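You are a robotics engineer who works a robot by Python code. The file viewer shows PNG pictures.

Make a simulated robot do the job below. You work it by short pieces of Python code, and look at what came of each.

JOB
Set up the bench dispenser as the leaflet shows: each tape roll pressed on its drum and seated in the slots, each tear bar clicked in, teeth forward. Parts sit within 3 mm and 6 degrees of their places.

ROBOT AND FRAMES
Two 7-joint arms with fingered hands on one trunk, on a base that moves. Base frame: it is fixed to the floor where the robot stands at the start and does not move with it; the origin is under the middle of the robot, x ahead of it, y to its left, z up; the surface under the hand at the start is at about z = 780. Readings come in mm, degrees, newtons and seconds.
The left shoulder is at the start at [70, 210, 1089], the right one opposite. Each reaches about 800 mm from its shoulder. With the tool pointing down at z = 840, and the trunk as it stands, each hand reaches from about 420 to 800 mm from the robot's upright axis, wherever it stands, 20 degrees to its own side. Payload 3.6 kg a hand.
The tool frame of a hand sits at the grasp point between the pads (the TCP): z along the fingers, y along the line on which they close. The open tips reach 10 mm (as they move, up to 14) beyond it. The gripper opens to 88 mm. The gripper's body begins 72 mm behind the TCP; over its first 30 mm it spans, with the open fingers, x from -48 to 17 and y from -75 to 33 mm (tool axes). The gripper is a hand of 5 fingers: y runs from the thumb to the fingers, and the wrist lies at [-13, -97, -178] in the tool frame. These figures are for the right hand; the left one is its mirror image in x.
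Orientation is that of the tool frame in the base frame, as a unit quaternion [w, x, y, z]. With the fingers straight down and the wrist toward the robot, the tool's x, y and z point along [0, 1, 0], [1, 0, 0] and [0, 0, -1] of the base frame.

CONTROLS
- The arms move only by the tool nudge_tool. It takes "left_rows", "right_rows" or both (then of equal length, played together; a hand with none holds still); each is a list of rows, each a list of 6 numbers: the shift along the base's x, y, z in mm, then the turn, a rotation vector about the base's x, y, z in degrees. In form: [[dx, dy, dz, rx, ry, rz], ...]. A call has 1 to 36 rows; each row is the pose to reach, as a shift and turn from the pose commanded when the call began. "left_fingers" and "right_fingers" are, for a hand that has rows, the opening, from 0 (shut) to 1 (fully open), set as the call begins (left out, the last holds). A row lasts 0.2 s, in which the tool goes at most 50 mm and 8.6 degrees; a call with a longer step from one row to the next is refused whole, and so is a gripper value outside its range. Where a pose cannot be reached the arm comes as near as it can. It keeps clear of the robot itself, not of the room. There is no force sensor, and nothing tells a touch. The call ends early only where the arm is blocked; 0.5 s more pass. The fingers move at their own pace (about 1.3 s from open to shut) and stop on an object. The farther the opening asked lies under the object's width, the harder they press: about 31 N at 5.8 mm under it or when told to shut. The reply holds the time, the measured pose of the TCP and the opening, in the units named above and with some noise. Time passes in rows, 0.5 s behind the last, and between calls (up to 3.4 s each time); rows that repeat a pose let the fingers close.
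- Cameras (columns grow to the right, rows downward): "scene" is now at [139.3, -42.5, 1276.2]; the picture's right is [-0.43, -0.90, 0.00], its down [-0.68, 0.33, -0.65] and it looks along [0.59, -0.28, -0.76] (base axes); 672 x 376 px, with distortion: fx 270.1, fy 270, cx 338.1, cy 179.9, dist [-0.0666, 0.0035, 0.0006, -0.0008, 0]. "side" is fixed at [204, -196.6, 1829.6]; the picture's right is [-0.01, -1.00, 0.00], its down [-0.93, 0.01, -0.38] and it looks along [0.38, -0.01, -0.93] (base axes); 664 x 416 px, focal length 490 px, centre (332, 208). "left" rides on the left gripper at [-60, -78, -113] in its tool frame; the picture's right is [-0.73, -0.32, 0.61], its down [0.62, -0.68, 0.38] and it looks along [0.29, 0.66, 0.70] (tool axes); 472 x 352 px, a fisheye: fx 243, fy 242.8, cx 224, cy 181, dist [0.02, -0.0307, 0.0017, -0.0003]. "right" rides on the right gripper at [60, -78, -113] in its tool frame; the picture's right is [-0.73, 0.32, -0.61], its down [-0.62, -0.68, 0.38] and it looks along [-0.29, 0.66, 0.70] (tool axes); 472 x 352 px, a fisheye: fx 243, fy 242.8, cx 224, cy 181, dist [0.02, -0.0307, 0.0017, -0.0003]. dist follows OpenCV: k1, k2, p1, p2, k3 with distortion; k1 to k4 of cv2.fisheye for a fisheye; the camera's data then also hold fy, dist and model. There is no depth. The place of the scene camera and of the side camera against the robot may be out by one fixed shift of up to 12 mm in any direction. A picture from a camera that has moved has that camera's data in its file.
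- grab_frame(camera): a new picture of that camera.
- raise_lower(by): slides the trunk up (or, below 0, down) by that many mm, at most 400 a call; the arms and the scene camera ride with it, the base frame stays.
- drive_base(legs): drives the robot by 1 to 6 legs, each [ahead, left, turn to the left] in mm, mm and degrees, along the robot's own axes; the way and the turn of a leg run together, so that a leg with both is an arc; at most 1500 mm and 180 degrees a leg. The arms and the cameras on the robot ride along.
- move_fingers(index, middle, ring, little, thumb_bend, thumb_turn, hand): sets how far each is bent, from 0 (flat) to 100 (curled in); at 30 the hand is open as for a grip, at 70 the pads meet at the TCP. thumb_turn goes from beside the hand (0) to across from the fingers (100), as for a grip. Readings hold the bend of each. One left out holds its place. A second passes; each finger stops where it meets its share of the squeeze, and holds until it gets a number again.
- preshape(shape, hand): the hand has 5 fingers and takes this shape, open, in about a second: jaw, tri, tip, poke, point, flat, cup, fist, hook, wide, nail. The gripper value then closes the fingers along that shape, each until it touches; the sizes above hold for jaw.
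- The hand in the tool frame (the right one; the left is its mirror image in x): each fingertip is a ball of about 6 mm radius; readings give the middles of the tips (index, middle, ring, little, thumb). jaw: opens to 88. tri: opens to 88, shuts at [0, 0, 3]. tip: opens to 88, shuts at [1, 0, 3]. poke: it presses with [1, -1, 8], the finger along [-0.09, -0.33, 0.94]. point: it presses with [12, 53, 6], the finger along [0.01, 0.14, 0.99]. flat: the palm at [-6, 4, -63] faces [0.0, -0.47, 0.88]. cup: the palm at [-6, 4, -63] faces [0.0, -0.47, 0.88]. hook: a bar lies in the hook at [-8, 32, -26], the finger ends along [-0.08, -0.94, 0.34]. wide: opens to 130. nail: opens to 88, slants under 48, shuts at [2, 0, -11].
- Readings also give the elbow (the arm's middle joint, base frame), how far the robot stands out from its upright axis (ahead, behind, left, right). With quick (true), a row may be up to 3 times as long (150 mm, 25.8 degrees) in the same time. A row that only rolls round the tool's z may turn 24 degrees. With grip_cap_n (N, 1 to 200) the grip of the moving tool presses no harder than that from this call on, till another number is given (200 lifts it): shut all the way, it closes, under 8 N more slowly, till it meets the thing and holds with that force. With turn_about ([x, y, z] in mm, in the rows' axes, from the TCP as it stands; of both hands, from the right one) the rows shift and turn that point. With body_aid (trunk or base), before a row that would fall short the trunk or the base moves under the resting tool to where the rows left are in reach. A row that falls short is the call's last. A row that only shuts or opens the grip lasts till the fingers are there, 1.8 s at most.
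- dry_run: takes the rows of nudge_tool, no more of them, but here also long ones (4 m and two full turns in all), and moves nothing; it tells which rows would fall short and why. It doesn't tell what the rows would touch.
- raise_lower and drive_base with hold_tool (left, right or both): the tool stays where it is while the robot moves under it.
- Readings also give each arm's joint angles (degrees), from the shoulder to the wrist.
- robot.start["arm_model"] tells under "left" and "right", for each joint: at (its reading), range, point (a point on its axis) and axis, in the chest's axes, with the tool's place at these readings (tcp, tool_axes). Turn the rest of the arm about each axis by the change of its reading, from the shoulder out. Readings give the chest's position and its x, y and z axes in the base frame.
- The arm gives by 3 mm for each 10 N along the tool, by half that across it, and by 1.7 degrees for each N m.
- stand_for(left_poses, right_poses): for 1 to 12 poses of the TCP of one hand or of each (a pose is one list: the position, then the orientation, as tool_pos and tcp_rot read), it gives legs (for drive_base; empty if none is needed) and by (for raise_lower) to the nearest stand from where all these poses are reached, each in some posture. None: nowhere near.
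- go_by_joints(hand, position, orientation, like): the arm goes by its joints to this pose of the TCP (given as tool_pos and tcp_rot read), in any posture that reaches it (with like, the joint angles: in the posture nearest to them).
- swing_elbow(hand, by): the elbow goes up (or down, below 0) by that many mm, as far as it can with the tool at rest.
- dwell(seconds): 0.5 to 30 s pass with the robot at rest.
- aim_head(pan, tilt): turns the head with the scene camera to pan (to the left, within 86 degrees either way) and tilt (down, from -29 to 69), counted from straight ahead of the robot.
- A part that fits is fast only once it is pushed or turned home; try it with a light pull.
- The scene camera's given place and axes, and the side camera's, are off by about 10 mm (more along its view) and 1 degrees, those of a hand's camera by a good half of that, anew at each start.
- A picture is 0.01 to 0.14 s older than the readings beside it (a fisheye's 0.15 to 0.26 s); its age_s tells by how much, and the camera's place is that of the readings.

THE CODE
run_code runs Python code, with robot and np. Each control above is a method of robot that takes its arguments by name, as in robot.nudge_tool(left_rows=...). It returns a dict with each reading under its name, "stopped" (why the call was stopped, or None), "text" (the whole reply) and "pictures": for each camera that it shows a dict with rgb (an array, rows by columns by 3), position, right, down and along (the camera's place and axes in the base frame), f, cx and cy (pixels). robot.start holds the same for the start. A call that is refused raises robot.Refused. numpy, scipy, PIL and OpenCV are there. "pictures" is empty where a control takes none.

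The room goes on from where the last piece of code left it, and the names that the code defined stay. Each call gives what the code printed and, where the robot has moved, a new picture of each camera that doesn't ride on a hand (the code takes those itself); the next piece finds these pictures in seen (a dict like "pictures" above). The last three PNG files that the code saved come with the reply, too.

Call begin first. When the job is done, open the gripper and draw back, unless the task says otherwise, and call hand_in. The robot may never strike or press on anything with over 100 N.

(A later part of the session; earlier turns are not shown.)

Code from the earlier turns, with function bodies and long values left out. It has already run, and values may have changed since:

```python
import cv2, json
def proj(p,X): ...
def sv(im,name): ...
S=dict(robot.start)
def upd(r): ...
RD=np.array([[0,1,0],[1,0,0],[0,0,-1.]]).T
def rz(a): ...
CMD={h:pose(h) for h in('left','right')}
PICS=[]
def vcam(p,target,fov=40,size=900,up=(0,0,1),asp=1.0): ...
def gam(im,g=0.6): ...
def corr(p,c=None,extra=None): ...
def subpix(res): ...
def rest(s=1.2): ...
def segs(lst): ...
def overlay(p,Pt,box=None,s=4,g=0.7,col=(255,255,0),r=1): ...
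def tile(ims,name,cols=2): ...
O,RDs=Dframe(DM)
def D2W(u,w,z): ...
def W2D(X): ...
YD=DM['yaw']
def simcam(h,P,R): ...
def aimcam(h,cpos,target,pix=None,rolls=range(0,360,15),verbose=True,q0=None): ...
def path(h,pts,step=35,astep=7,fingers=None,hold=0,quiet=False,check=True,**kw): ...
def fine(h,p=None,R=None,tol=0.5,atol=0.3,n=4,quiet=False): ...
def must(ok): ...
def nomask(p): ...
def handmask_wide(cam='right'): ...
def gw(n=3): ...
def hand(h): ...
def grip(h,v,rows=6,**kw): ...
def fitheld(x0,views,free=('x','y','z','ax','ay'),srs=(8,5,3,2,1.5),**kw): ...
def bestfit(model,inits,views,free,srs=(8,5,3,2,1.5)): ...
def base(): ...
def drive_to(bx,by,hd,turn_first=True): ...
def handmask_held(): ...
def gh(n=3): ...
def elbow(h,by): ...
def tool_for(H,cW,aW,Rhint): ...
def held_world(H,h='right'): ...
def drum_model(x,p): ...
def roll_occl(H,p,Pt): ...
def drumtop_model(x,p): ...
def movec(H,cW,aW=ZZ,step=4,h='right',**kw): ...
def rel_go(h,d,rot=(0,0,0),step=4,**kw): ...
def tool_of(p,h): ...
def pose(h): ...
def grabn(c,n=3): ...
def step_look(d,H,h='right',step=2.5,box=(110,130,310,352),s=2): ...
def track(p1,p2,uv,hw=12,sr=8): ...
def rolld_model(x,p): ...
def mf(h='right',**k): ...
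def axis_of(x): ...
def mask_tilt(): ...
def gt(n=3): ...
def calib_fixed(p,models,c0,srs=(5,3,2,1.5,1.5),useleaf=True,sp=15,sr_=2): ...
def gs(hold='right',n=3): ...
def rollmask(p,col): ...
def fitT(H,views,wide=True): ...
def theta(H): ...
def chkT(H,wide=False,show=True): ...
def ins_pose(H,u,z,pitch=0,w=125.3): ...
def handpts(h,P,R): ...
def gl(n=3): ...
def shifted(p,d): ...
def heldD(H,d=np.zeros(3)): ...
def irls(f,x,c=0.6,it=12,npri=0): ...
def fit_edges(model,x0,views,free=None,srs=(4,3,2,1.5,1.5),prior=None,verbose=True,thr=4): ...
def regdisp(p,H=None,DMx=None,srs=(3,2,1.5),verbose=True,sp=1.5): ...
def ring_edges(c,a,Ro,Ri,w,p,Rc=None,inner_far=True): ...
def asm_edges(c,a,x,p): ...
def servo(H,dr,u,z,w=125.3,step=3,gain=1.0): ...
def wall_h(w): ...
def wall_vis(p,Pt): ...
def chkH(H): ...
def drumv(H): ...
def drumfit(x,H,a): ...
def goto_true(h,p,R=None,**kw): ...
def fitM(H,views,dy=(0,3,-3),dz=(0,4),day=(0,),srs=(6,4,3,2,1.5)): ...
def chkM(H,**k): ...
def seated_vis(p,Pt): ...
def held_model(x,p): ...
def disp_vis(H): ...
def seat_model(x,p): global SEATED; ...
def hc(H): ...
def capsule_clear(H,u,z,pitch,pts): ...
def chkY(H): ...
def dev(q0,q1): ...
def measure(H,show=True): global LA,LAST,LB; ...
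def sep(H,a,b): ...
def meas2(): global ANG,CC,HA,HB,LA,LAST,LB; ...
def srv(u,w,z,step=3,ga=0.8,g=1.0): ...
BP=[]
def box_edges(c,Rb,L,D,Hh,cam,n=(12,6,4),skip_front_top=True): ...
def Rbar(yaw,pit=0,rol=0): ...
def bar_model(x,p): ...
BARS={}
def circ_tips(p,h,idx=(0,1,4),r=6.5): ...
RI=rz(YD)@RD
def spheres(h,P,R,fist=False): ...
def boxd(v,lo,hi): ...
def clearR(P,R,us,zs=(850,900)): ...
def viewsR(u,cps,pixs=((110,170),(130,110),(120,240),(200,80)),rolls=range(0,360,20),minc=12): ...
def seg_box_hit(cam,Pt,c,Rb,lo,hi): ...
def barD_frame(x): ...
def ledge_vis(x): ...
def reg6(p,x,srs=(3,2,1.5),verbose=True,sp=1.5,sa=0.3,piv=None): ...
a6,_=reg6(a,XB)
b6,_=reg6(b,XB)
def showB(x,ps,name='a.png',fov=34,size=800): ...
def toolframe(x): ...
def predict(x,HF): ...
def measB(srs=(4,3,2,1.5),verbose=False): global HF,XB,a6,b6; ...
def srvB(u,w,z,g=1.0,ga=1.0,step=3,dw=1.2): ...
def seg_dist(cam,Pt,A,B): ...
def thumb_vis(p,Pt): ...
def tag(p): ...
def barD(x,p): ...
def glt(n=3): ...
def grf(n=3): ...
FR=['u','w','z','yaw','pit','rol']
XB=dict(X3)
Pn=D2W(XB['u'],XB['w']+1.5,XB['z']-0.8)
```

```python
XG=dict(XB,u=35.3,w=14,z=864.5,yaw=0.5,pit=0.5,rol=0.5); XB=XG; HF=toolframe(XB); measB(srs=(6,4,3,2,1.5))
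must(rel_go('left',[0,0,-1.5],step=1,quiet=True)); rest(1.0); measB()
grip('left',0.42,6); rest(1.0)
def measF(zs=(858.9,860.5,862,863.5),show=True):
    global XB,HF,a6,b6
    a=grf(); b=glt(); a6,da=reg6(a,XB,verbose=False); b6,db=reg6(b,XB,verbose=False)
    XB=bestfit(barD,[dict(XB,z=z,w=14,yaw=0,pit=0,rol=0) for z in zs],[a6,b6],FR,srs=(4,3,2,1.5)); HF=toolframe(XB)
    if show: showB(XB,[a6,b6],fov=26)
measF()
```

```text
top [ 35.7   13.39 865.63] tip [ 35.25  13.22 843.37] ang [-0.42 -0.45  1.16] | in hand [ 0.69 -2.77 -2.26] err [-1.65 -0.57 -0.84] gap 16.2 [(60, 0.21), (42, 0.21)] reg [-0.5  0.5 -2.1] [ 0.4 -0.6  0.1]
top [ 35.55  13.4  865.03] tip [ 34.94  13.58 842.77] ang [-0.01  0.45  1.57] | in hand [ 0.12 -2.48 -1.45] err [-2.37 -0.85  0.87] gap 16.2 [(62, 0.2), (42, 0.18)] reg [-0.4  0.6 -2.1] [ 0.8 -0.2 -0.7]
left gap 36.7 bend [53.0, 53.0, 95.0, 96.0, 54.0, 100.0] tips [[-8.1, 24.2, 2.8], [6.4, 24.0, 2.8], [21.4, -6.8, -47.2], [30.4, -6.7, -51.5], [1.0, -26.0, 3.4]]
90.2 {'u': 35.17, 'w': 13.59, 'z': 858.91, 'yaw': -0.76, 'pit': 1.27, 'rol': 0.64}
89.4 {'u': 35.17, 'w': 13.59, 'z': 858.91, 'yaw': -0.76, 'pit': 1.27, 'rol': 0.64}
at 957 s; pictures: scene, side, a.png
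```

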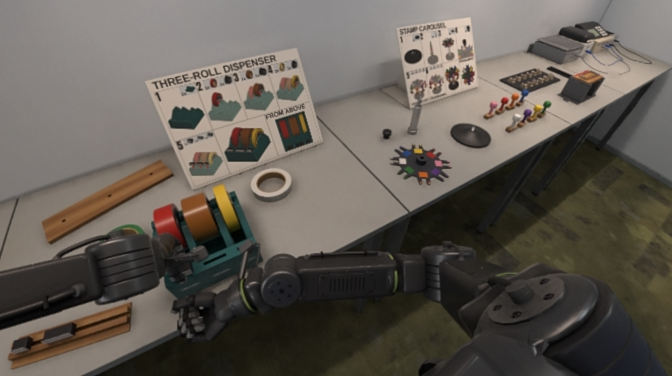

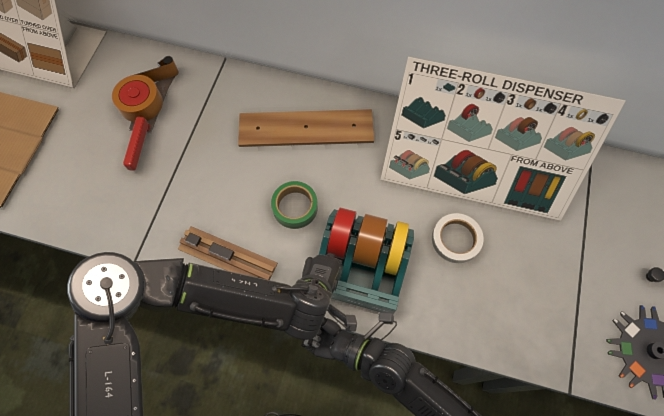

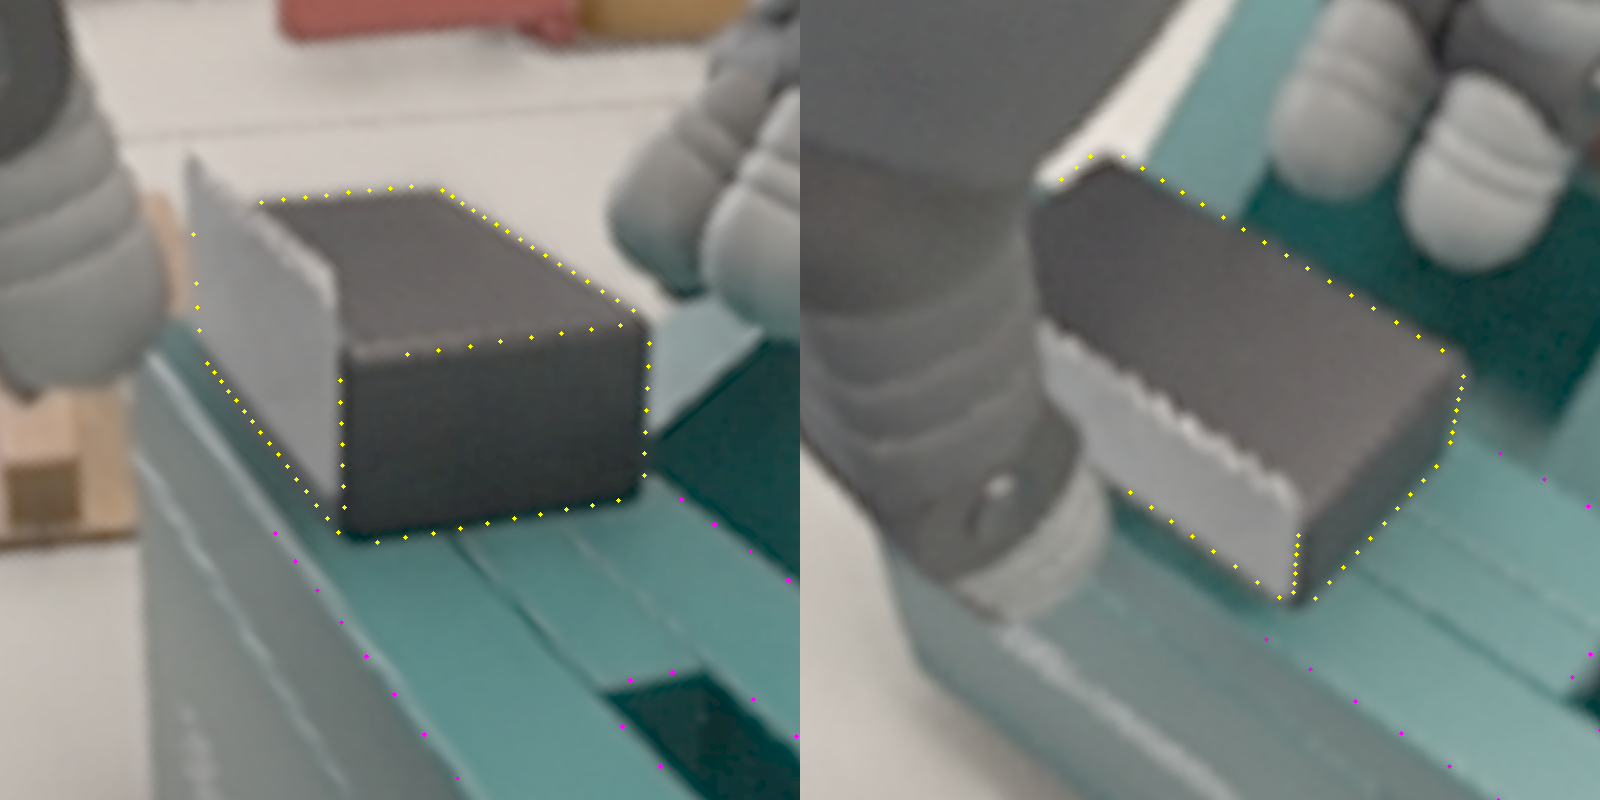

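```python
import linecache
# rack rails: fit height of the rail tops
def rack_model(x,p):
    U=rz(x['yaw'])@[0,-1,0]; Wv=rz(x['yaw'])@[1,0,0]; O=np.array([x['x'],x['y'],0.]); L=[]
    sm=[(np.array([BARS[k]['x'],BARS[k]['y'],0])-O)@U for k in 'slm']; hl=[BARS[k]['L']/2 for k in 'slm']
    iv=[(sm[0]+hl[0]+8,sm[1]-hl[1]-4),(sm[1]+hl[1]+8,sm[2]-hl[2]-4)]
    for s0,s1 in iv:
        for t in (-x['o'],-x['g'],x['g'],x['o']): L.append((O+U*s0+Wv*t+[0,0,x['z']],O+U*s1+Wv*t+[0,0,x['z']],8))
    Pt,Tn=segs(L); v=np.ones(len(Pt),bool)
    for k in 'slm':
        y=BARS[k]; v&=~seg_box_hit(p['position'],Pt,np.array([y['x'],y['y'],y['z']]),Rbar(y['yaw']),np.array([-y['L']/2-1,-12,-13]),np.array([y['L']/2+1,12,4]))
    return Pt,Tn,v
for z0 in (795,797.5):
    RK=fit_edges(rack_model,dict(x=518.7,y=41.3,yaw=-23.2,z=z0,o=14.5,g=4.5),BP,free=['x','yaw','z','o','g'],srs=(3,2,1.5))
tile([overlay(p,(lambda o:o[0][o[2]])(rack_model(RK,p)),None,5,g=0.6) for p in (BP[2],BP[4])],'a.png')
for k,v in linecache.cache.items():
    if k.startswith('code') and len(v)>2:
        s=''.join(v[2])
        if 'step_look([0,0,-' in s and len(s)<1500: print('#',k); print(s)
```

```text
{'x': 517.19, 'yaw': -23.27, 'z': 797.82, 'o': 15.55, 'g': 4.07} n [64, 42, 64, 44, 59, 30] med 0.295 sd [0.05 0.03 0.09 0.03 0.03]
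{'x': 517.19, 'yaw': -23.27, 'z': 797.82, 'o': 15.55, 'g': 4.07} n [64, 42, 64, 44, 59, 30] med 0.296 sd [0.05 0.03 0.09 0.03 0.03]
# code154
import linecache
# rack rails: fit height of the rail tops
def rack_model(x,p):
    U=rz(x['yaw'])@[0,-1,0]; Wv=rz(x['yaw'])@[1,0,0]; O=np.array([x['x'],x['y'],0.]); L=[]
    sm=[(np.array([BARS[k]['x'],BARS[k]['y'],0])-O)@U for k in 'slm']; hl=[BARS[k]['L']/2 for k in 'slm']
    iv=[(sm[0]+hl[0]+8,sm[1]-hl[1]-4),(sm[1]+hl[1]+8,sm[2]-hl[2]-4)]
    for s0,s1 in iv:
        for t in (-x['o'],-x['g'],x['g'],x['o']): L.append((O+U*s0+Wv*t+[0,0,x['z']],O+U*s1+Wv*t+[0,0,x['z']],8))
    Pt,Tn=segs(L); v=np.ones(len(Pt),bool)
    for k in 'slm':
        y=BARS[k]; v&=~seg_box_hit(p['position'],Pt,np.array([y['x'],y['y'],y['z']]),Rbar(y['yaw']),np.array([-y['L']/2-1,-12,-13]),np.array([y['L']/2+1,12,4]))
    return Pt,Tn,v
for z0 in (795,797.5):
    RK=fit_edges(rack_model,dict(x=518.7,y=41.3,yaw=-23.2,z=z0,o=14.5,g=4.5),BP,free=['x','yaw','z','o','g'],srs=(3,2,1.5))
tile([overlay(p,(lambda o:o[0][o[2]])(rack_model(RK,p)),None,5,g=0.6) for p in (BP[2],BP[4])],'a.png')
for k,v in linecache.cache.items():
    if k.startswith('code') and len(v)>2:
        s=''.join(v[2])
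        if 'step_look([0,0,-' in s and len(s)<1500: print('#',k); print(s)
at 957 s; pictures: a.png
```

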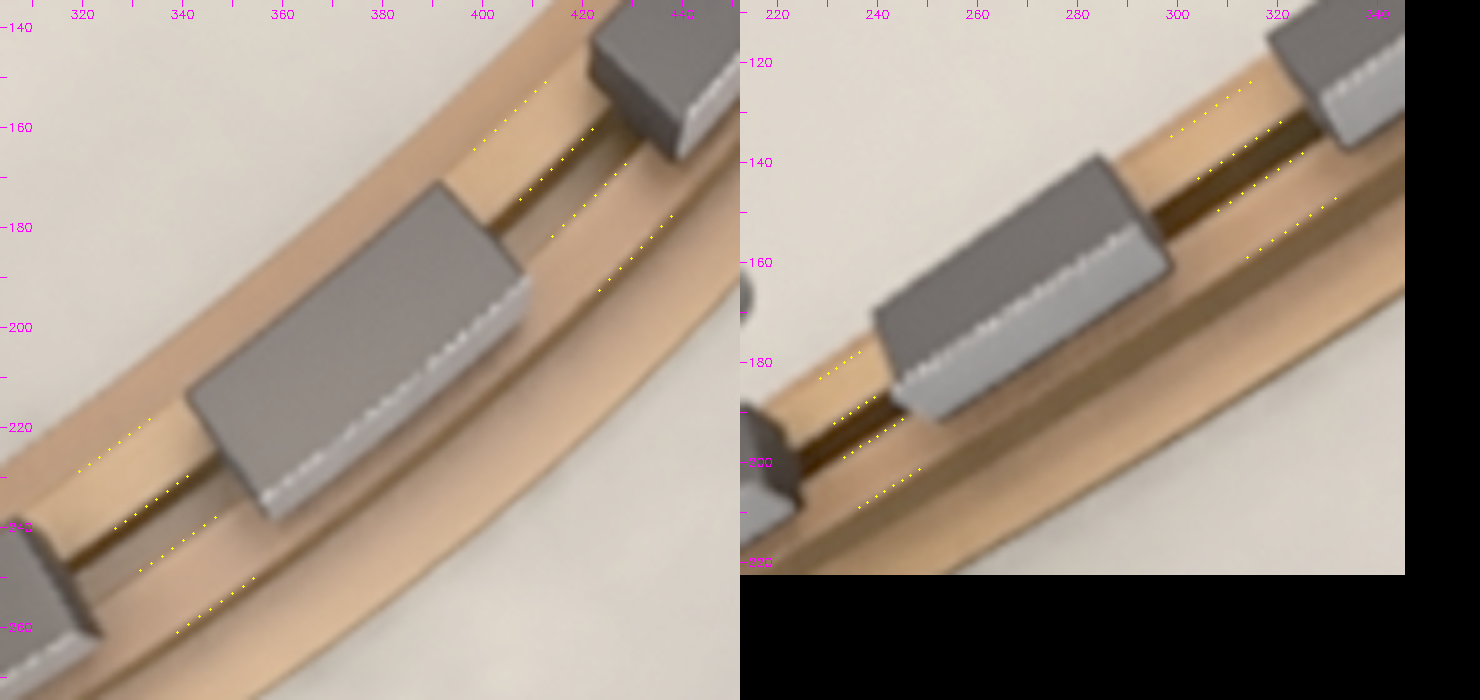

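```python
ids=[p['id'] for p in PICS[315:] if p['cam']=='right']; print(ids)
tg=D2W(45,14,852); rows=[]
ref=None
for i in ids[9:]:
    p=corr(PICS[i]); p6,_=reg6(p,dict(XB,z=859),verbose=False)
    vc=vcam(p6,tg,fov=26,size=400); g=cv2.cvtColor(gam(vc['rgb'],0.5),cv2.COLOR_RGB2GRAY).astype(np.float32)
    if ref is None: ref=g; refv=vc
    def tm(box,sr=14):
        x0,y0,x1,y1=box; s=subpix(cv2.matchTemplate(g[y0-sr:y1+sr,x0-sr:x1+sr],ref[y0:y1,x0:x1],cv2.TM_CCOEFF_NORMED)); return np.array([s[0]-sr,s[1]-sr]) if s is not None else np.array([np.nan]*2)
    k=120/vc['f']
    print(i,'bar end',np.round(tm((135,150,270,260))*k,2),'ledge',np.round(tm((230,290,380,380))*k,2),'thumb',PICS[i].get('thumb'))
sv(cv2.rectangle(cv2.rectangle(gam(refv['rgb'],0.5).copy(),(135,150),(270,260),(255,255,0)),(230,290),(380,380),(255,0,255)),'a.png')
```

```text
[315, 317, 319, 321, 323, 325, 327, 329, 331, 333, 335, 337, 339, 341, 343, 345, 347, 349, 351, 353, 355, 357, 359, 361, 363, 365, 367, 369, 371, 373]
333 bar end [-0. -0.] ledge [-0.  0.] thumb [0.7, -16.6, 2.1]
335 bar end [-0.4  1.1] ledge [-0.03  0.05] thumb [-0.5, -15.7, 1.8]
337 bar end [0.77 1.13] ledge [-0.17 -0.01] thumb [-0.5, -15.7, 1.8]
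339 bar end [0.89 1.1 ] ledge [-0.19 -0.13] thumb [1.2, -15.7, 1.4]
341 bar end [0.91 1.21] ledge [-0.16 -0.11] thumb [1.3, -16.4, 1.5]
343 bar end [0.96 1.2 ] ledge [-0.03 -0.1 ] thumb [1.3, -16.4, 1.5]
345 bar end [1.1 1.4] ledge [0.29 0.27] thumb [-2.0, -17.0, 1.9]
347 bar end [1.09 1.35] ledge [0.2  0.14] thumb [-2.0, -17.0, 1.9]
349 bar end [0.93 1.26] ledge [-0.06  0.17] thumb [-2.0, -17.0, 1.9]
351 bar end [0.85 1.21] ledge [-0.11  0.11] thumb [-2.0, -17.0, 1.9]
353 bar end [0.81 1.21] ledge [-0.15  0.13] thumb [-2.0, -17.0, 1.9]
355 bar end [0.88 1.33] ledge [-0.18  0.19] thumb [-2.4, -17.0, 2.1]
357 bar end [0.9  1.16] ledge [-0.09 -0.06] thumb [0.5, -25.6, 3.3]
359 bar end [0.92 1.19] ledge [-0.1  -0.04] thumb [0.5, -25.6, 3.3]
361 bar end [0.89 1.11] ledge [-0.26 -0.14] thumb [0.2, -16.6, 2.2]
363 bar end [0.85 1.1 ] ledge [-0.22 -0.06] thumb [0.2, -16.6, 2.2]
365 bar end [nan nan] ledge [-0.19 -0.12] thumb [0.6, -16.6, 2.1]
367 bar end [nan nan] ledge [-0.22 -0.16] thumb [0.6, -16.5, 2.6]
369 bar end [nan nan] ledge [-0.22 -0.17] thumb [0.6, -16.5, 2.6]
371 bar end [nan nan] ledge [-0.2  -0.13] thumb [0.5, -17.1, 2.8]
373 bar end [-0.34  1.27] ledge [-0.18 -0.07] thumb [1.0, -26.0, 3.4]
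at 957 s; pictures: a.png
```

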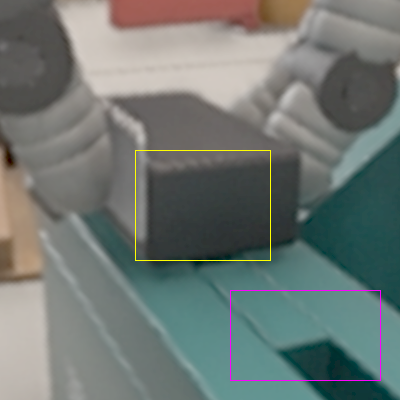

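```python
class Probe:
    def __init__(s,x):
        s.x=dict(x); s.ref=None; s.tg=D2W(x['u']+x['L']/2,14,852)
    def __call__(s,lab=''):
        p=grf(2); p6,_=reg6(p,s.x,verbose=False); vc=vcam(p6,s.tg,fov=30,size=460)
        g=cv2.cvtColor(gam(vc['rgb'],0.5),cv2.COLOR_RGB2GRAY).astype(np.float32)
        if s.ref is None:
            s.ref=g; x=s.x; c,Rb=barD_frame(x)
            uv=proj(vc,np.array([c+Rb@np.array([x['L']/2,a_,b_]) for a_ in(-12,9.5) for b_ in(3,-11)])); s.box=tuple(np.r_[uv.min(0),uv.max(0)].round().astype(int))
            s.k=np.linalg.norm(s.tg-p6['position'])/vc['f']; s.im=gam(vc['rgb'],0.5)
        sr=40; x0,y0,x1,y1=s.box; m=subpix(cv2.matchTemplate(g[y0-sr:y1+sr,x0-sr:x1+sr],s.ref[y0:y1,x0:x1],cv2.TM_CCOEFF_NORMED))
        d=np.array([m[0]-sr,-(m[1]-sr)])*s.k if m is not None else np.array([np.nan]*2)
        P=pose('left')[0]; e=(P-CMD['left'][0])@RDs
        print(lab,'bar back/up',np.round(d,2),'hand',np.round(W2D(P),2),'err',np.round(e,2)); return d,e
def mvD(d,step=1.5,dw=0.9): must(rel_go('left',RDs@np.array(d,float),step=step,quiet=True)); rest(dw)
must(goto_true('left',D2W(XB['u'],XB['w']+1.8,XB['z']-0.8),rz(YD)@RD,step=2,quiet=True)); rest(1.0)
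pb=Probe(XB); pb('open')
grip('left',0.0,7,grip_cap_n=20); rest(0.6); pb('gripped')
mvD([0,3,0]); pb('back3'); mvD([0,-6,0]); pb('front3'); mvD([0,3,0]); pb('mid')
for i in range(4):
    mvD([0,0,1]); d,e=pb('up')
    if d[1]>1.2: break
```

```text
open bar back/up [-0.  0.] hand [ 35.13  16.98 857.65] err [-2.52  0.69  0.31]
left gap 15.2 bend [62.0, 63.0, 100.0, 100.0, 62.0, 100.0] tips [[-8.6, 13.4, 3.0], [7.8, 13.6, 3.0], [20.9, -6.1, -52.9], [29.8, -6.5, -57.5], [0.0, -14.8, 2.1]]
gripped bar back/up [1.24 0.83] hand [ 35.55  16.68 858.04] err [-2.1   0.39  0.7 ]
back3 bar back/up [1.01 0.62] hand [ 36.99  17.6  857.1 ] err [-0.66 -1.7  -0.24]
front3 bar back/up [0.5  0.03] hand [ 36.06  14.73 856.59] err [-1.59  1.44 -0.75]
mid bar back/up [0.52 0.02] hand [ 36.25  16.21 857.24] err [-1.4  -0.09 -0.11]
up bar back/up [0.46 0.03] hand [ 35.99  16.29 857.43] err [-1.65 -0.01 -0.91]
up bar back/up [0.47 0.03] hand [ 36.01  16.28 857.52] err [-1.64 -0.01 -1.82]
up bar back/up [0.64 3.45] hand [ 38.27  15.95 860.25] err [ 0.62 -0.34 -0.1 ]
at 971 s; pictures: scene, side
```

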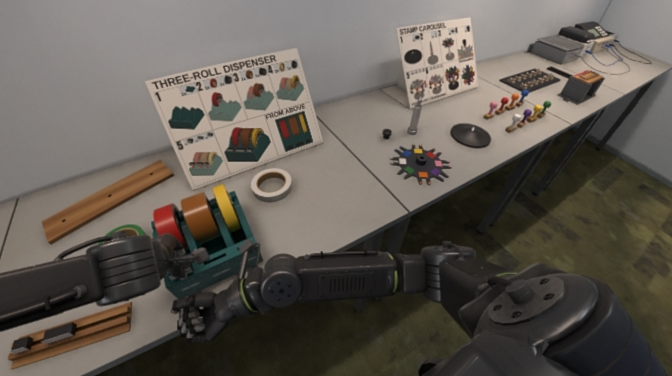

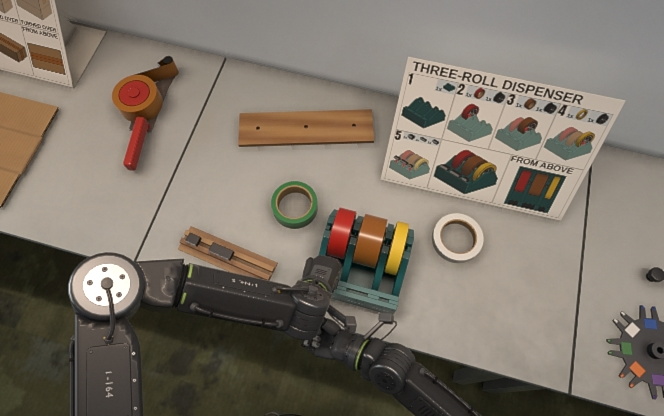

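```python
mvD([-1,0,-3]); pb('down'); grip('left',0.42,6); rest(0.6); pb('open')
mvD([0,0,22],step=5); grip('left',0.0,7,grip_cap_n=30)
tp=np.array(S['left_fingertips']); print(tp[[0,1,4]])
must(goto_true('left',D2W(35.3,14.5,858.9+9.5+4),rz(YD)@RD,step=3,quiet=True)); rest(1.0); pb('hover')
a=grf(); b=glt(); a6,_=reg6(a,XB,verbose=False); b6,_=reg6(b,XB,verbose=False); showB(XB,[a6,b6],fov=34)
```

```text
down bar back/up [0.33 0.54] hand [ 36.81  16.64 858.58] err [0.16 0.35 1.23]
left gap 36.2 bend [53.0, 53.0, 95.0, 96.0, 54.0, 100.0] tips [[-7.1, 24.0, 2.4], [7.0, 25.3, 3.2], [21.9, -6.0, -47.0], [31.4, -7.1, -51.5], [-0.5, -24.7, 3.1]]
open bar back/up [ 0.78 -0.22] hand [ 37.15  16.63 858.57] err [0.5  0.34 1.22]
left gap 0.0 bend [73.0, 76.0, 100.0, 100.0, 72.0, 100.0] tips [[-5.7, -3.1, 1.1], [8.8, -8.5, -3.6], [20.6, -4.1, -54.3], [30.8, -4.4, -58.2], [0.4, 16.4, -5.9]]
[[-5.7 -3.1  1.1]
 [ 8.8 -8.5 -3.6]
 [ 0.4 16.4 -5.9]]
hover bar back/up [ 0.66 -0.31] hand [ 35.23  14.64 870.07] err [-1.55 -0.39 -1.84]
at 985 s; pictures: scene, side, a.png
```

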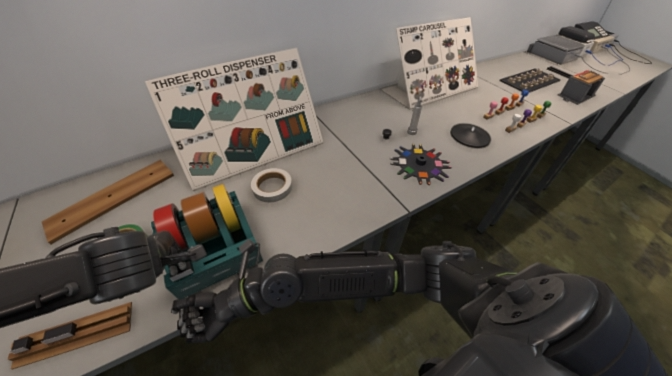

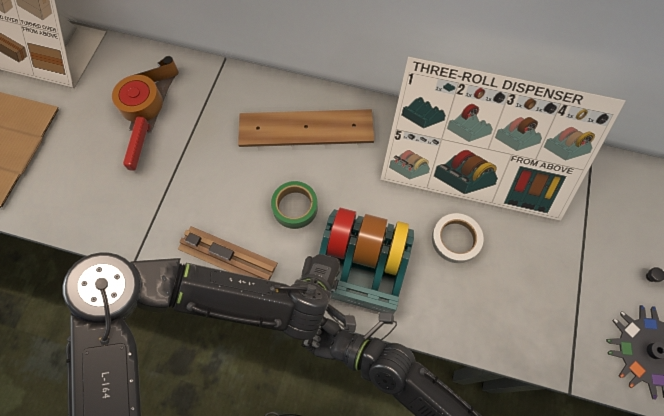

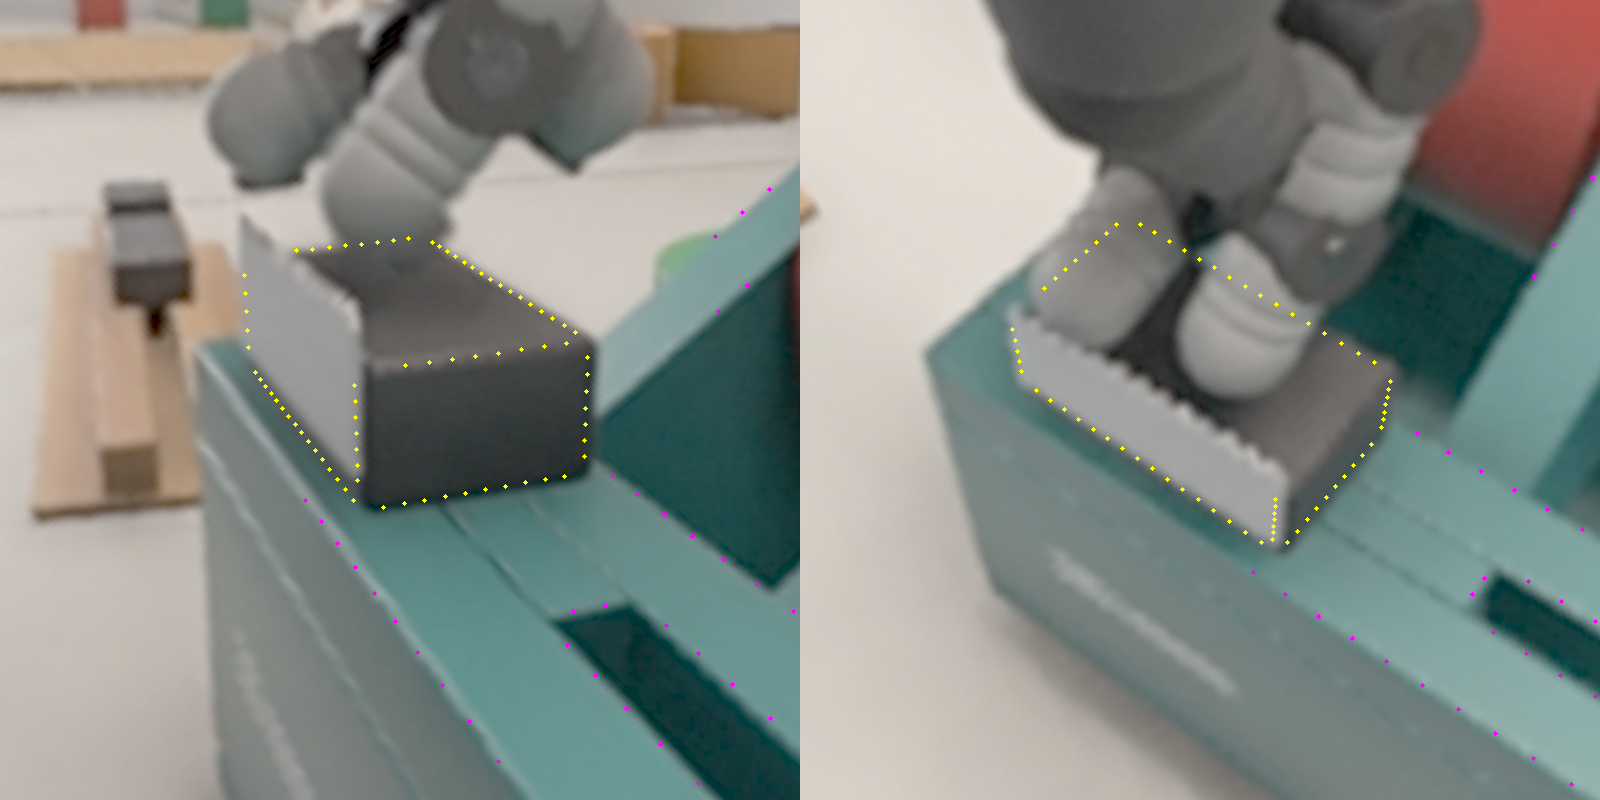

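```python
mvD([0,0,25],step=8); grip('left',0.42,6)
upd(robot.preshape(shape='poke',hand='left')); rest(0.8); hand('left')
t=np.array(S['left_fingertips'][0]); 
Pk=D2W(35.3,14.2,858.9+6.3+4)-RI@t
must(goto_true('left',Pk+[0,0,8],RI,step=5,quiet=True)); rest(0.8); must(goto_true('left',Pk,RI,step=3,quiet=True)); rest(1.0); pb('hover')
P,R=pose('left'); print('tip',W2D(P+R@np.array(S['left_fingertips'][0])))
a=grf(); b=glt(); a6,_=reg6(a,XB,verbose=False); b6,_=reg6(b,XB,verbose=False); showB(XB,[a6,b6],fov=40)
```

```text
left gap 8.7 bend [73.0, 76.0, 95.0, 96.0, 83.0, 100.0] tips [[-6.6, 0.7, -2.2], [7.2, -4.7, -7.2], [20.3, -5.7, -47.0], [30.1, -6.8, -52.3], [-0.8, 16.0, -10.6]]
left gap 0.2 bend [71.0, 93.0, 95.0, 96.0, 100.0, 100.0] tips [[-1.0, -1.6, 2.2], [8.0, -2.6, -38.8], [20.8, -6.3, -46.5], [31.6, -7.5, -51.5], [-5.6, -2.8, -33.1]]
hover bar back/up [ 0.64 -0.26] hand [ 32.42  16.63 871.31] err [-2.27 -0.29  0.46]
tip [ 34.22  17.23 869.01]
at 1003 s; pictures: scene, side, a.png
```

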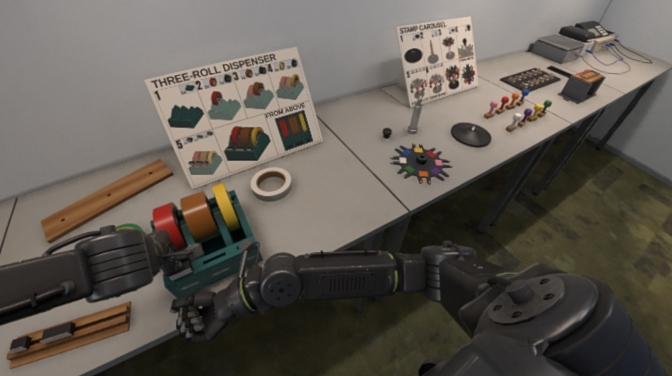

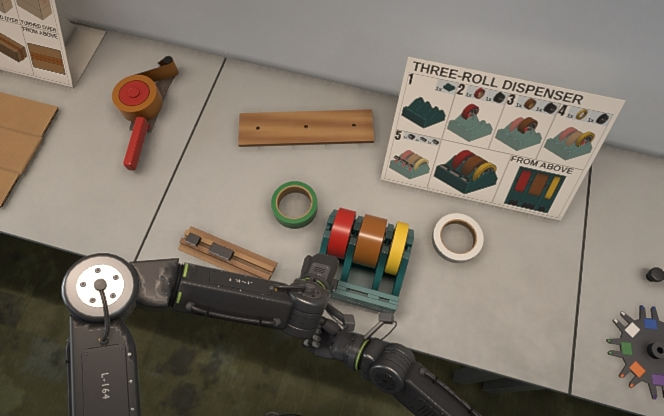

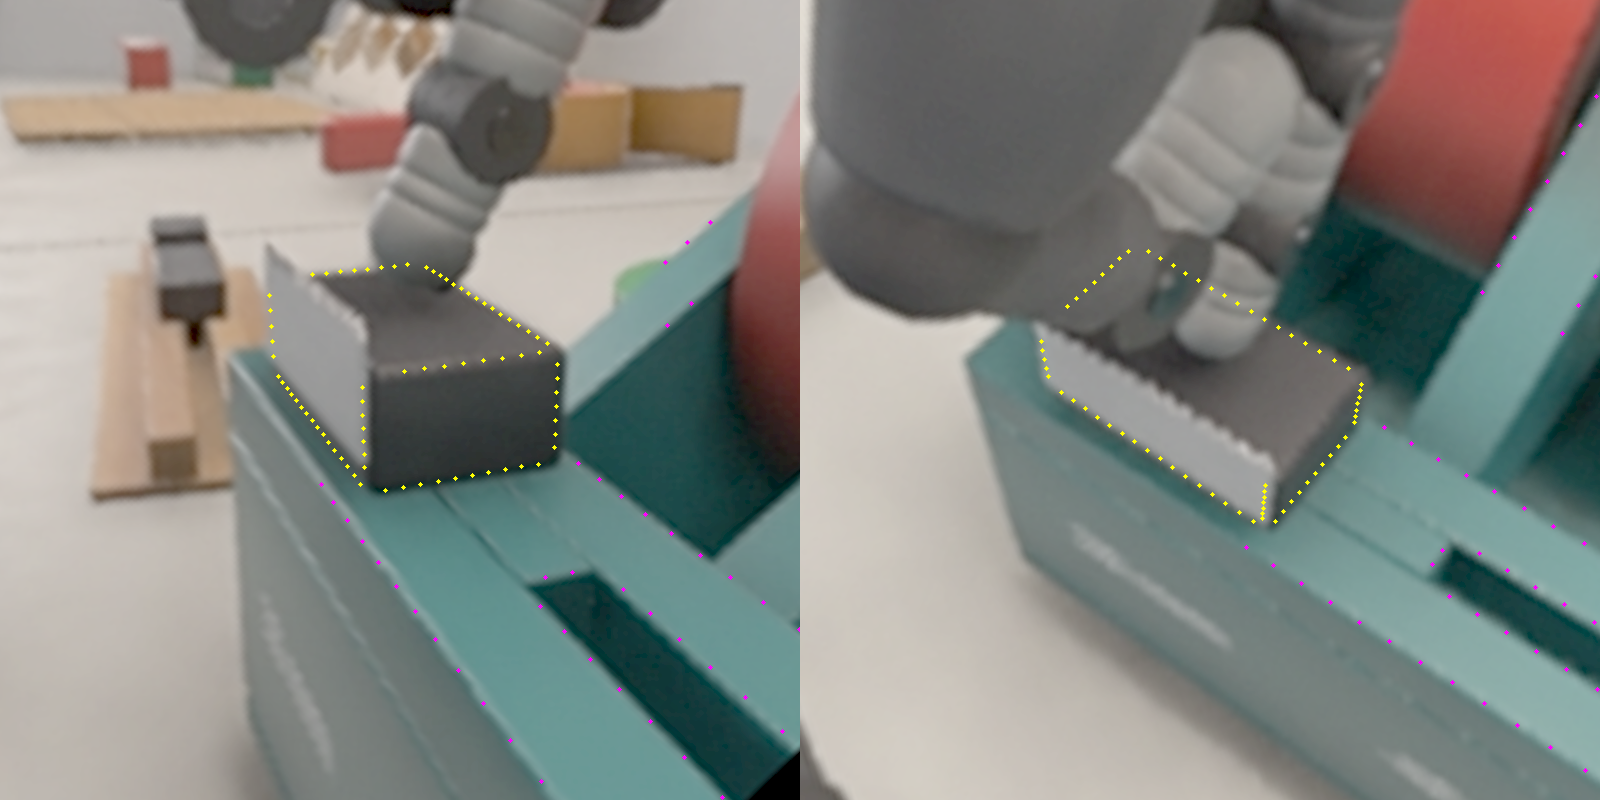

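```python
mvD([0.8,-2.2,-2]); pb('near')
for i in range(8):
    mvD([0,0,-3],step=1.5); d,e=pb('press'); print('    tip',S['left_fingertips'][0],S['left_bend'][0])
    if d[1]<-1.0 or e[2]>12.5: break
a=grf(); b=glt(); a6,_=reg6(a,XB,verbose=False); b6,_=reg6(b,XB,verbose=False); showB(XB,[a6,b6],fov=34)
```

```text
near bar back/up [ 1.03 -0.2 ] hand [ 33.82  13.89 869.76] err [-1.68 -0.83  0.91]
press bar back/up [ 0.39 -0.1 ] hand [ 34.47  14.56 867.85] err [-1.02 -0.16  2.  ]
    tip [-3.7, -6.1, 0.0] 74.0
press bar back/up [ 0.4 -0.1] hand [ 36.9   15.27 865.75] err [1.4  0.55 2.9 ]
    tip [-3.4, -7.0, -1.4] 74.0
press bar back/up [ 0.42 -0.16] hand [ 35.58  15.44 866.6 ] err [0.09 0.72 6.75]
    tip [-2.6, -6.7, -1.1] 75.0
press bar back/up [ 0.49 -0.12] hand [ 34.4   16.18 866.  ] err [-1.09  1.46  9.15]
    tip [-3.3, -6.7, -1.8] 75.0
press bar back/up [ 0.49 -0.14] hand [ 35.41  17.18 864.34] err [-0.08  2.46 10.49]
    tip [-3.3, -8.8, -2.3] 75.0
press bar back/up [ 0.47 -0.28] hand [ 35.07  18.24 863.42] err [-0.42  3.52 12.57]
    tip [-4.1, -8.5, -2.5] 76.0
at 1016 s; pictures: scene, side, a.png
```

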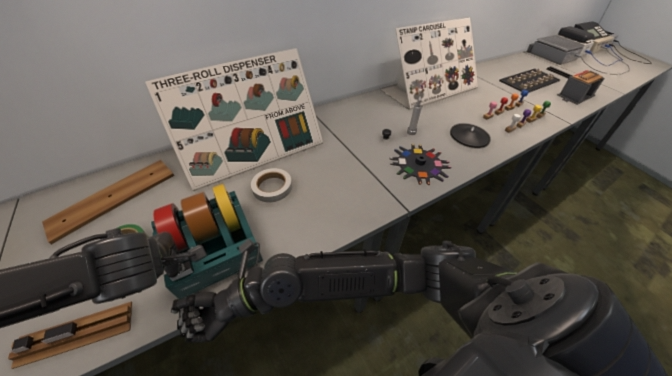

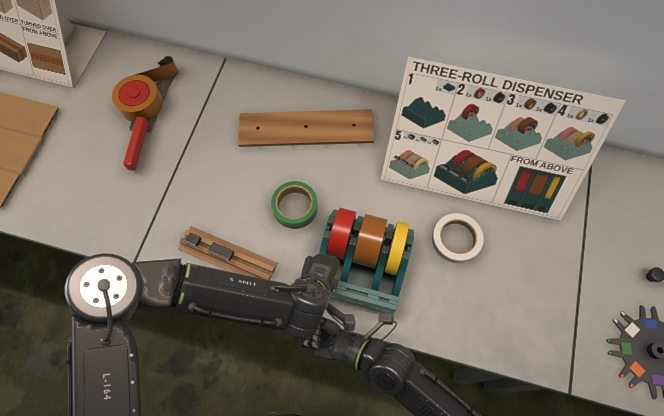

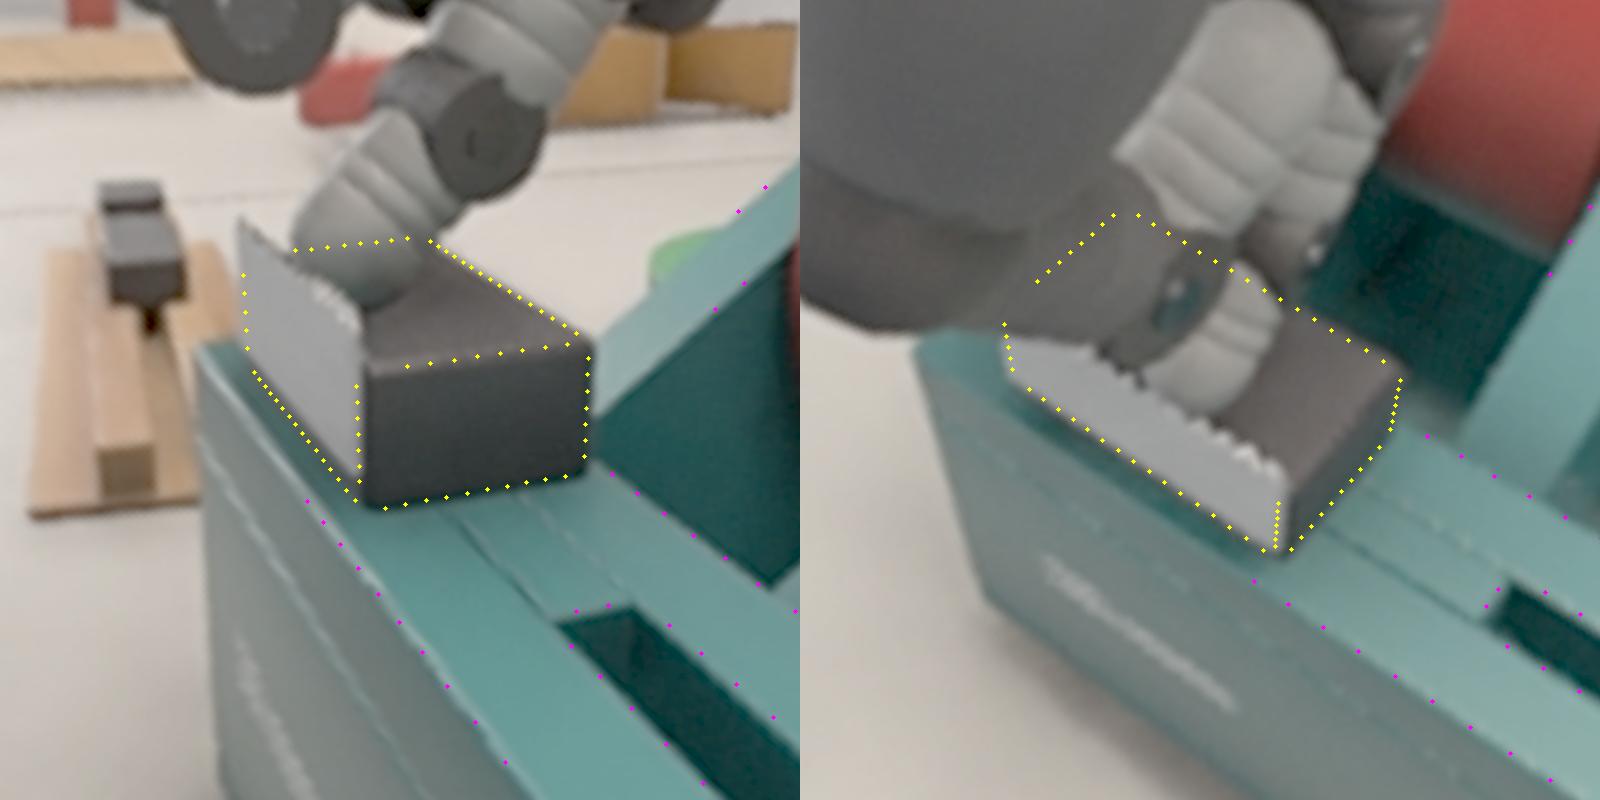

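```python
mvD([0,0,14],step=3); pb('off'); mvD([0,0,25],step=8); upd(robot.preshape(shape='tri',hand='left')); grip('left',0.42,6); pb('off')
must(goto_true('left',D2W(35.2,16.5,868),RI,step=6,quiet=True)); rest(0.8)
must(goto_true('left',D2W(35.2,16.8,857.8),RI,step=3,quiet=True)); rest(1.0); pb('open')
grip('left',0.0,7,grip_cap_n=20); rest(0.6); pb('gripped')
mvD([0,3,0]); pb('back3'); mvD([0,-6,0]); pb('front3'); mvD([0,3,0]); pb('mid')
```

```text
off bar back/up [ 0.47 -0.33] hand [ 34.79  14.46 866.92] err [-0.7  -0.26  2.07]
left gap 36.7 bend [53.0, 53.0, 95.0, 96.0, 53.0, 100.0] tips [[-8.1, 24.1, 3.2], [7.4, 25.6, 2.7], [20.8, -6.3, -46.5], [30.7, -6.4, -52.4], [-0.1, -25.1, 1.3]]
off bar back/up [ 0.52 -0.24] hand [ 34.74  14.73 889.21] err [-0.76  0.01 -0.64]
open bar back/up [ 0.63 -0.18] hand [ 35.62  14.99 857.71] err [-1.71 -1.77 -0.32]
left gap 16.7 bend [63.0, 63.0, 100.0, 100.0, 60.0, 100.0] tips [[-6.4, 13.9, 3.4], [7.7, 13.8, 3.3], [21.3, -5.1, -53.1], [30.6, -5.0, -57.9], [-0.6, -16.3, 1.8]]
gripped bar back/up [ 0.61 -0.17] hand [ 35.55  15.05 857.31] err [-1.78 -1.7  -0.72]
back3 bar back/up [ 0.61 -0.13] hand [ 36.32  17.23 857.96] err [-1.01 -2.53 -0.06]
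front3 bar back/up [ 0.55 -0.06] hand [ 36.02  14.77 857.4 ] err [-1.31  1.01 -0.63]
mid bar back/up [ 0.65 -0.06] hand [ 34.97  15.07 858.18] err [-2.36 -1.68  0.15]
at 1036 s; pictures: scene, side
```

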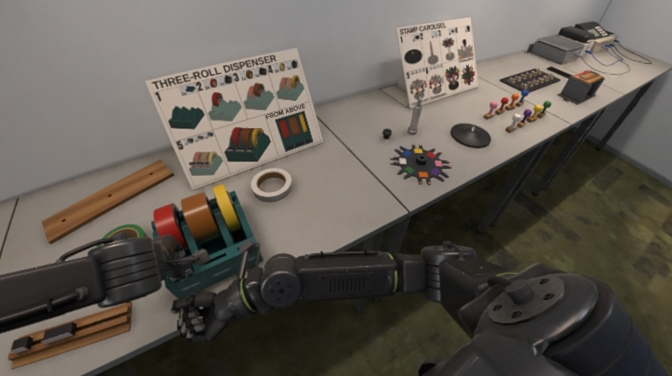

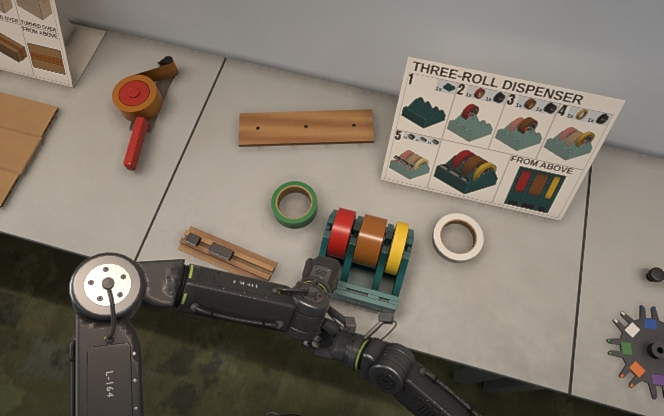

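```python
grip('left',0.42,6); rest(0.5); pb('open')
mvD([0,-8,0],step=3); pb('f8')
for i in range(3): mvD([0,-2,0],step=1); pb('push to front'); print('    ',S['left_fingertips'][:2])
mvD([0,14+6,0],step=4); pb('b6')
for i in range(3): mvD([0,2,0],step=1); pb('push to back'); print('    ',S['left_fingertips'][4])
mvD([0,-12,0],step=3); pb('mid')
```

```text
left gap 37.0 bend [53.0, 53.0, 95.0, 96.0, 53.0, 100.0] tips [[-7.3, 25.3, 4.2], [7.5, 25.6, 2.4], [21.0, -6.0, -44.9], [30.9, -6.7, -52.3], [0.6, -26.1, 1.4]]
open bar back/up [ 0.64 -0.13] hand [ 36.72  15.76 858.61] err [-0.62 -1.    0.59]
f8 bar back/up [ 0.62 -0.17] hand [ 36.56   8.22 859.24] err [-0.77 -0.53  1.21]
push to front bar back/up [ 0.59 -0.1 ] hand [ 35.81   5.8  858.41] err [-1.53 -0.96  0.38]
     [[-7.3, 25.3, 4.2], [7.5, 25.6, 2.4]]
push to front bar back/up [ 0.55 -0.06] hand [ 35.76   7.19 859.4 ] err [-1.58  2.44  1.38]
     [[-6.9, 24.8, 4.1], [7.9, 25.2, 3.3]]
push to front bar back/up [ 0.55 -0.17] hand [ 35.72   5.7  858.84] err [-1.61  2.94  0.82]
     [[-7.5, 25.3, 3.4], [6.9, 24.4, 3.2]]
b6 bar back/up [ 0.54 -0.23] hand [ 36.02  21.77 857.75] err [-1.32 -0.98 -0.27]
push to back bar back/up [ 0.6  -0.18] hand [ 36.89  23.66 858.55] err [-0.45 -1.1   0.53]
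     [-0.2, -26.2, 3.0]
push to back bar back/up [ 0.57 -0.24] hand [ 36.24  23.67 859.13] err [-1.1  -3.08  1.11]
     [0.2, -26.2, 3.1]
push to back bar back/up [ 0.58 -0.18] hand [ 36.08  26.54 858.63] err [-1.26 -2.22  0.6 ]
     [0.5, -27.9, 1.6]
mid bar back/up [ 0.61 -0.16] hand [ 35.67  15.13 858.55] err [-1.67 -1.63  0.52]
at 1057 s; pictures: scene, side
```

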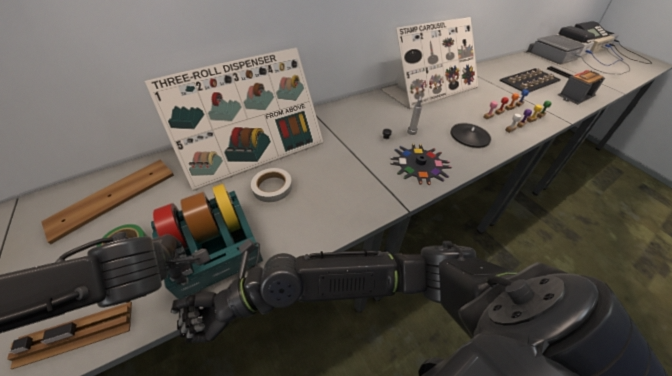

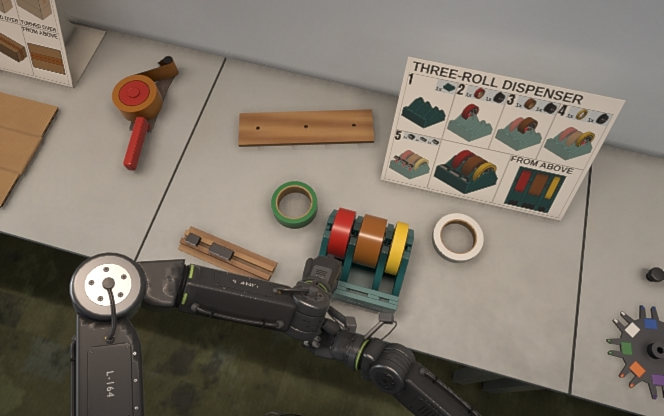

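```python
mvD([0,0,45],step=10)
P,R=CMD['right']; 
for dz in (25,35,42): print(dz,np.round(clearR(P-[0,0,dz],R,[35],zs=(900,))))
a1=grf()
print([ (np.round(W2D(c)).tolist(),r) for c,r in spheres('right',P,R,True)][:8])
must(rel_go('right',[0,0,-36],step=8,quiet=True)); rest(1.5); a2=grf()
a1r,_=reg6(a1,XB); a2r,_=reg6(a2,XB); b6,_=reg6(glt(),XB)
print(W2D(a2r['position']))
for p in (a1r,a2r,b6): p['hold']=False
X4=fit_edges(barD,XB,[a1r,a2r,b6],free=FR+['L','D','H'],srs=(3,2,1.5),prior=dict(L=.5,D=.5,H=1))
tile([gam(vcam(p,D2W(45,14,851),fov=24,size=800)['rgb'],0.45) for p in (a1r,a2r)],'a.png')
```

```text
25 [-0. 52.]
35 [-10.  60.]
42 [-17.  65.]
[([149.0, -29.0, 898.0], 26), ([177.0, -57.0, 896.0], 16), ([196.0, -114.0, 894.0], 42), ([135.0, -103.0, 884.0], 40), ([84.0, -94.0, 862.0], 36), ([53.0, -89.0, 837.0], 32), ([44.0, -112.0, 839.0], 20), ([57.0, -72.0, 879.0], 18)]
  reg right [ 0.3   1.1  -1.06] [ 0.11  0.07 -0.04] n 54 med 0.35
  reg right [ 0.95  1.65 -0.39] [-0.11  0.11 -0.03] n 20 med 0.17
  reg left [ 1.63 -1.05  0.21] [-0.1   0.08 -0.07] n 199 med 0.19
[149.67 -28.49 859.36]
{'u': 35.64, 'w': 14.06, 'z': 858.92, 'yaw': -0.08, 'pit': -0.95, 'rol': 0.67, 'L': 39.02, 'D': 20.93, 'H': 12.57} n [75, 23, 51] med 0.273 sd [0.09 0.06 0.05 0.14 0.27 0.11 0.13 0.06 0.06]
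at 1062 s; pictures: scene, side, a.png
```

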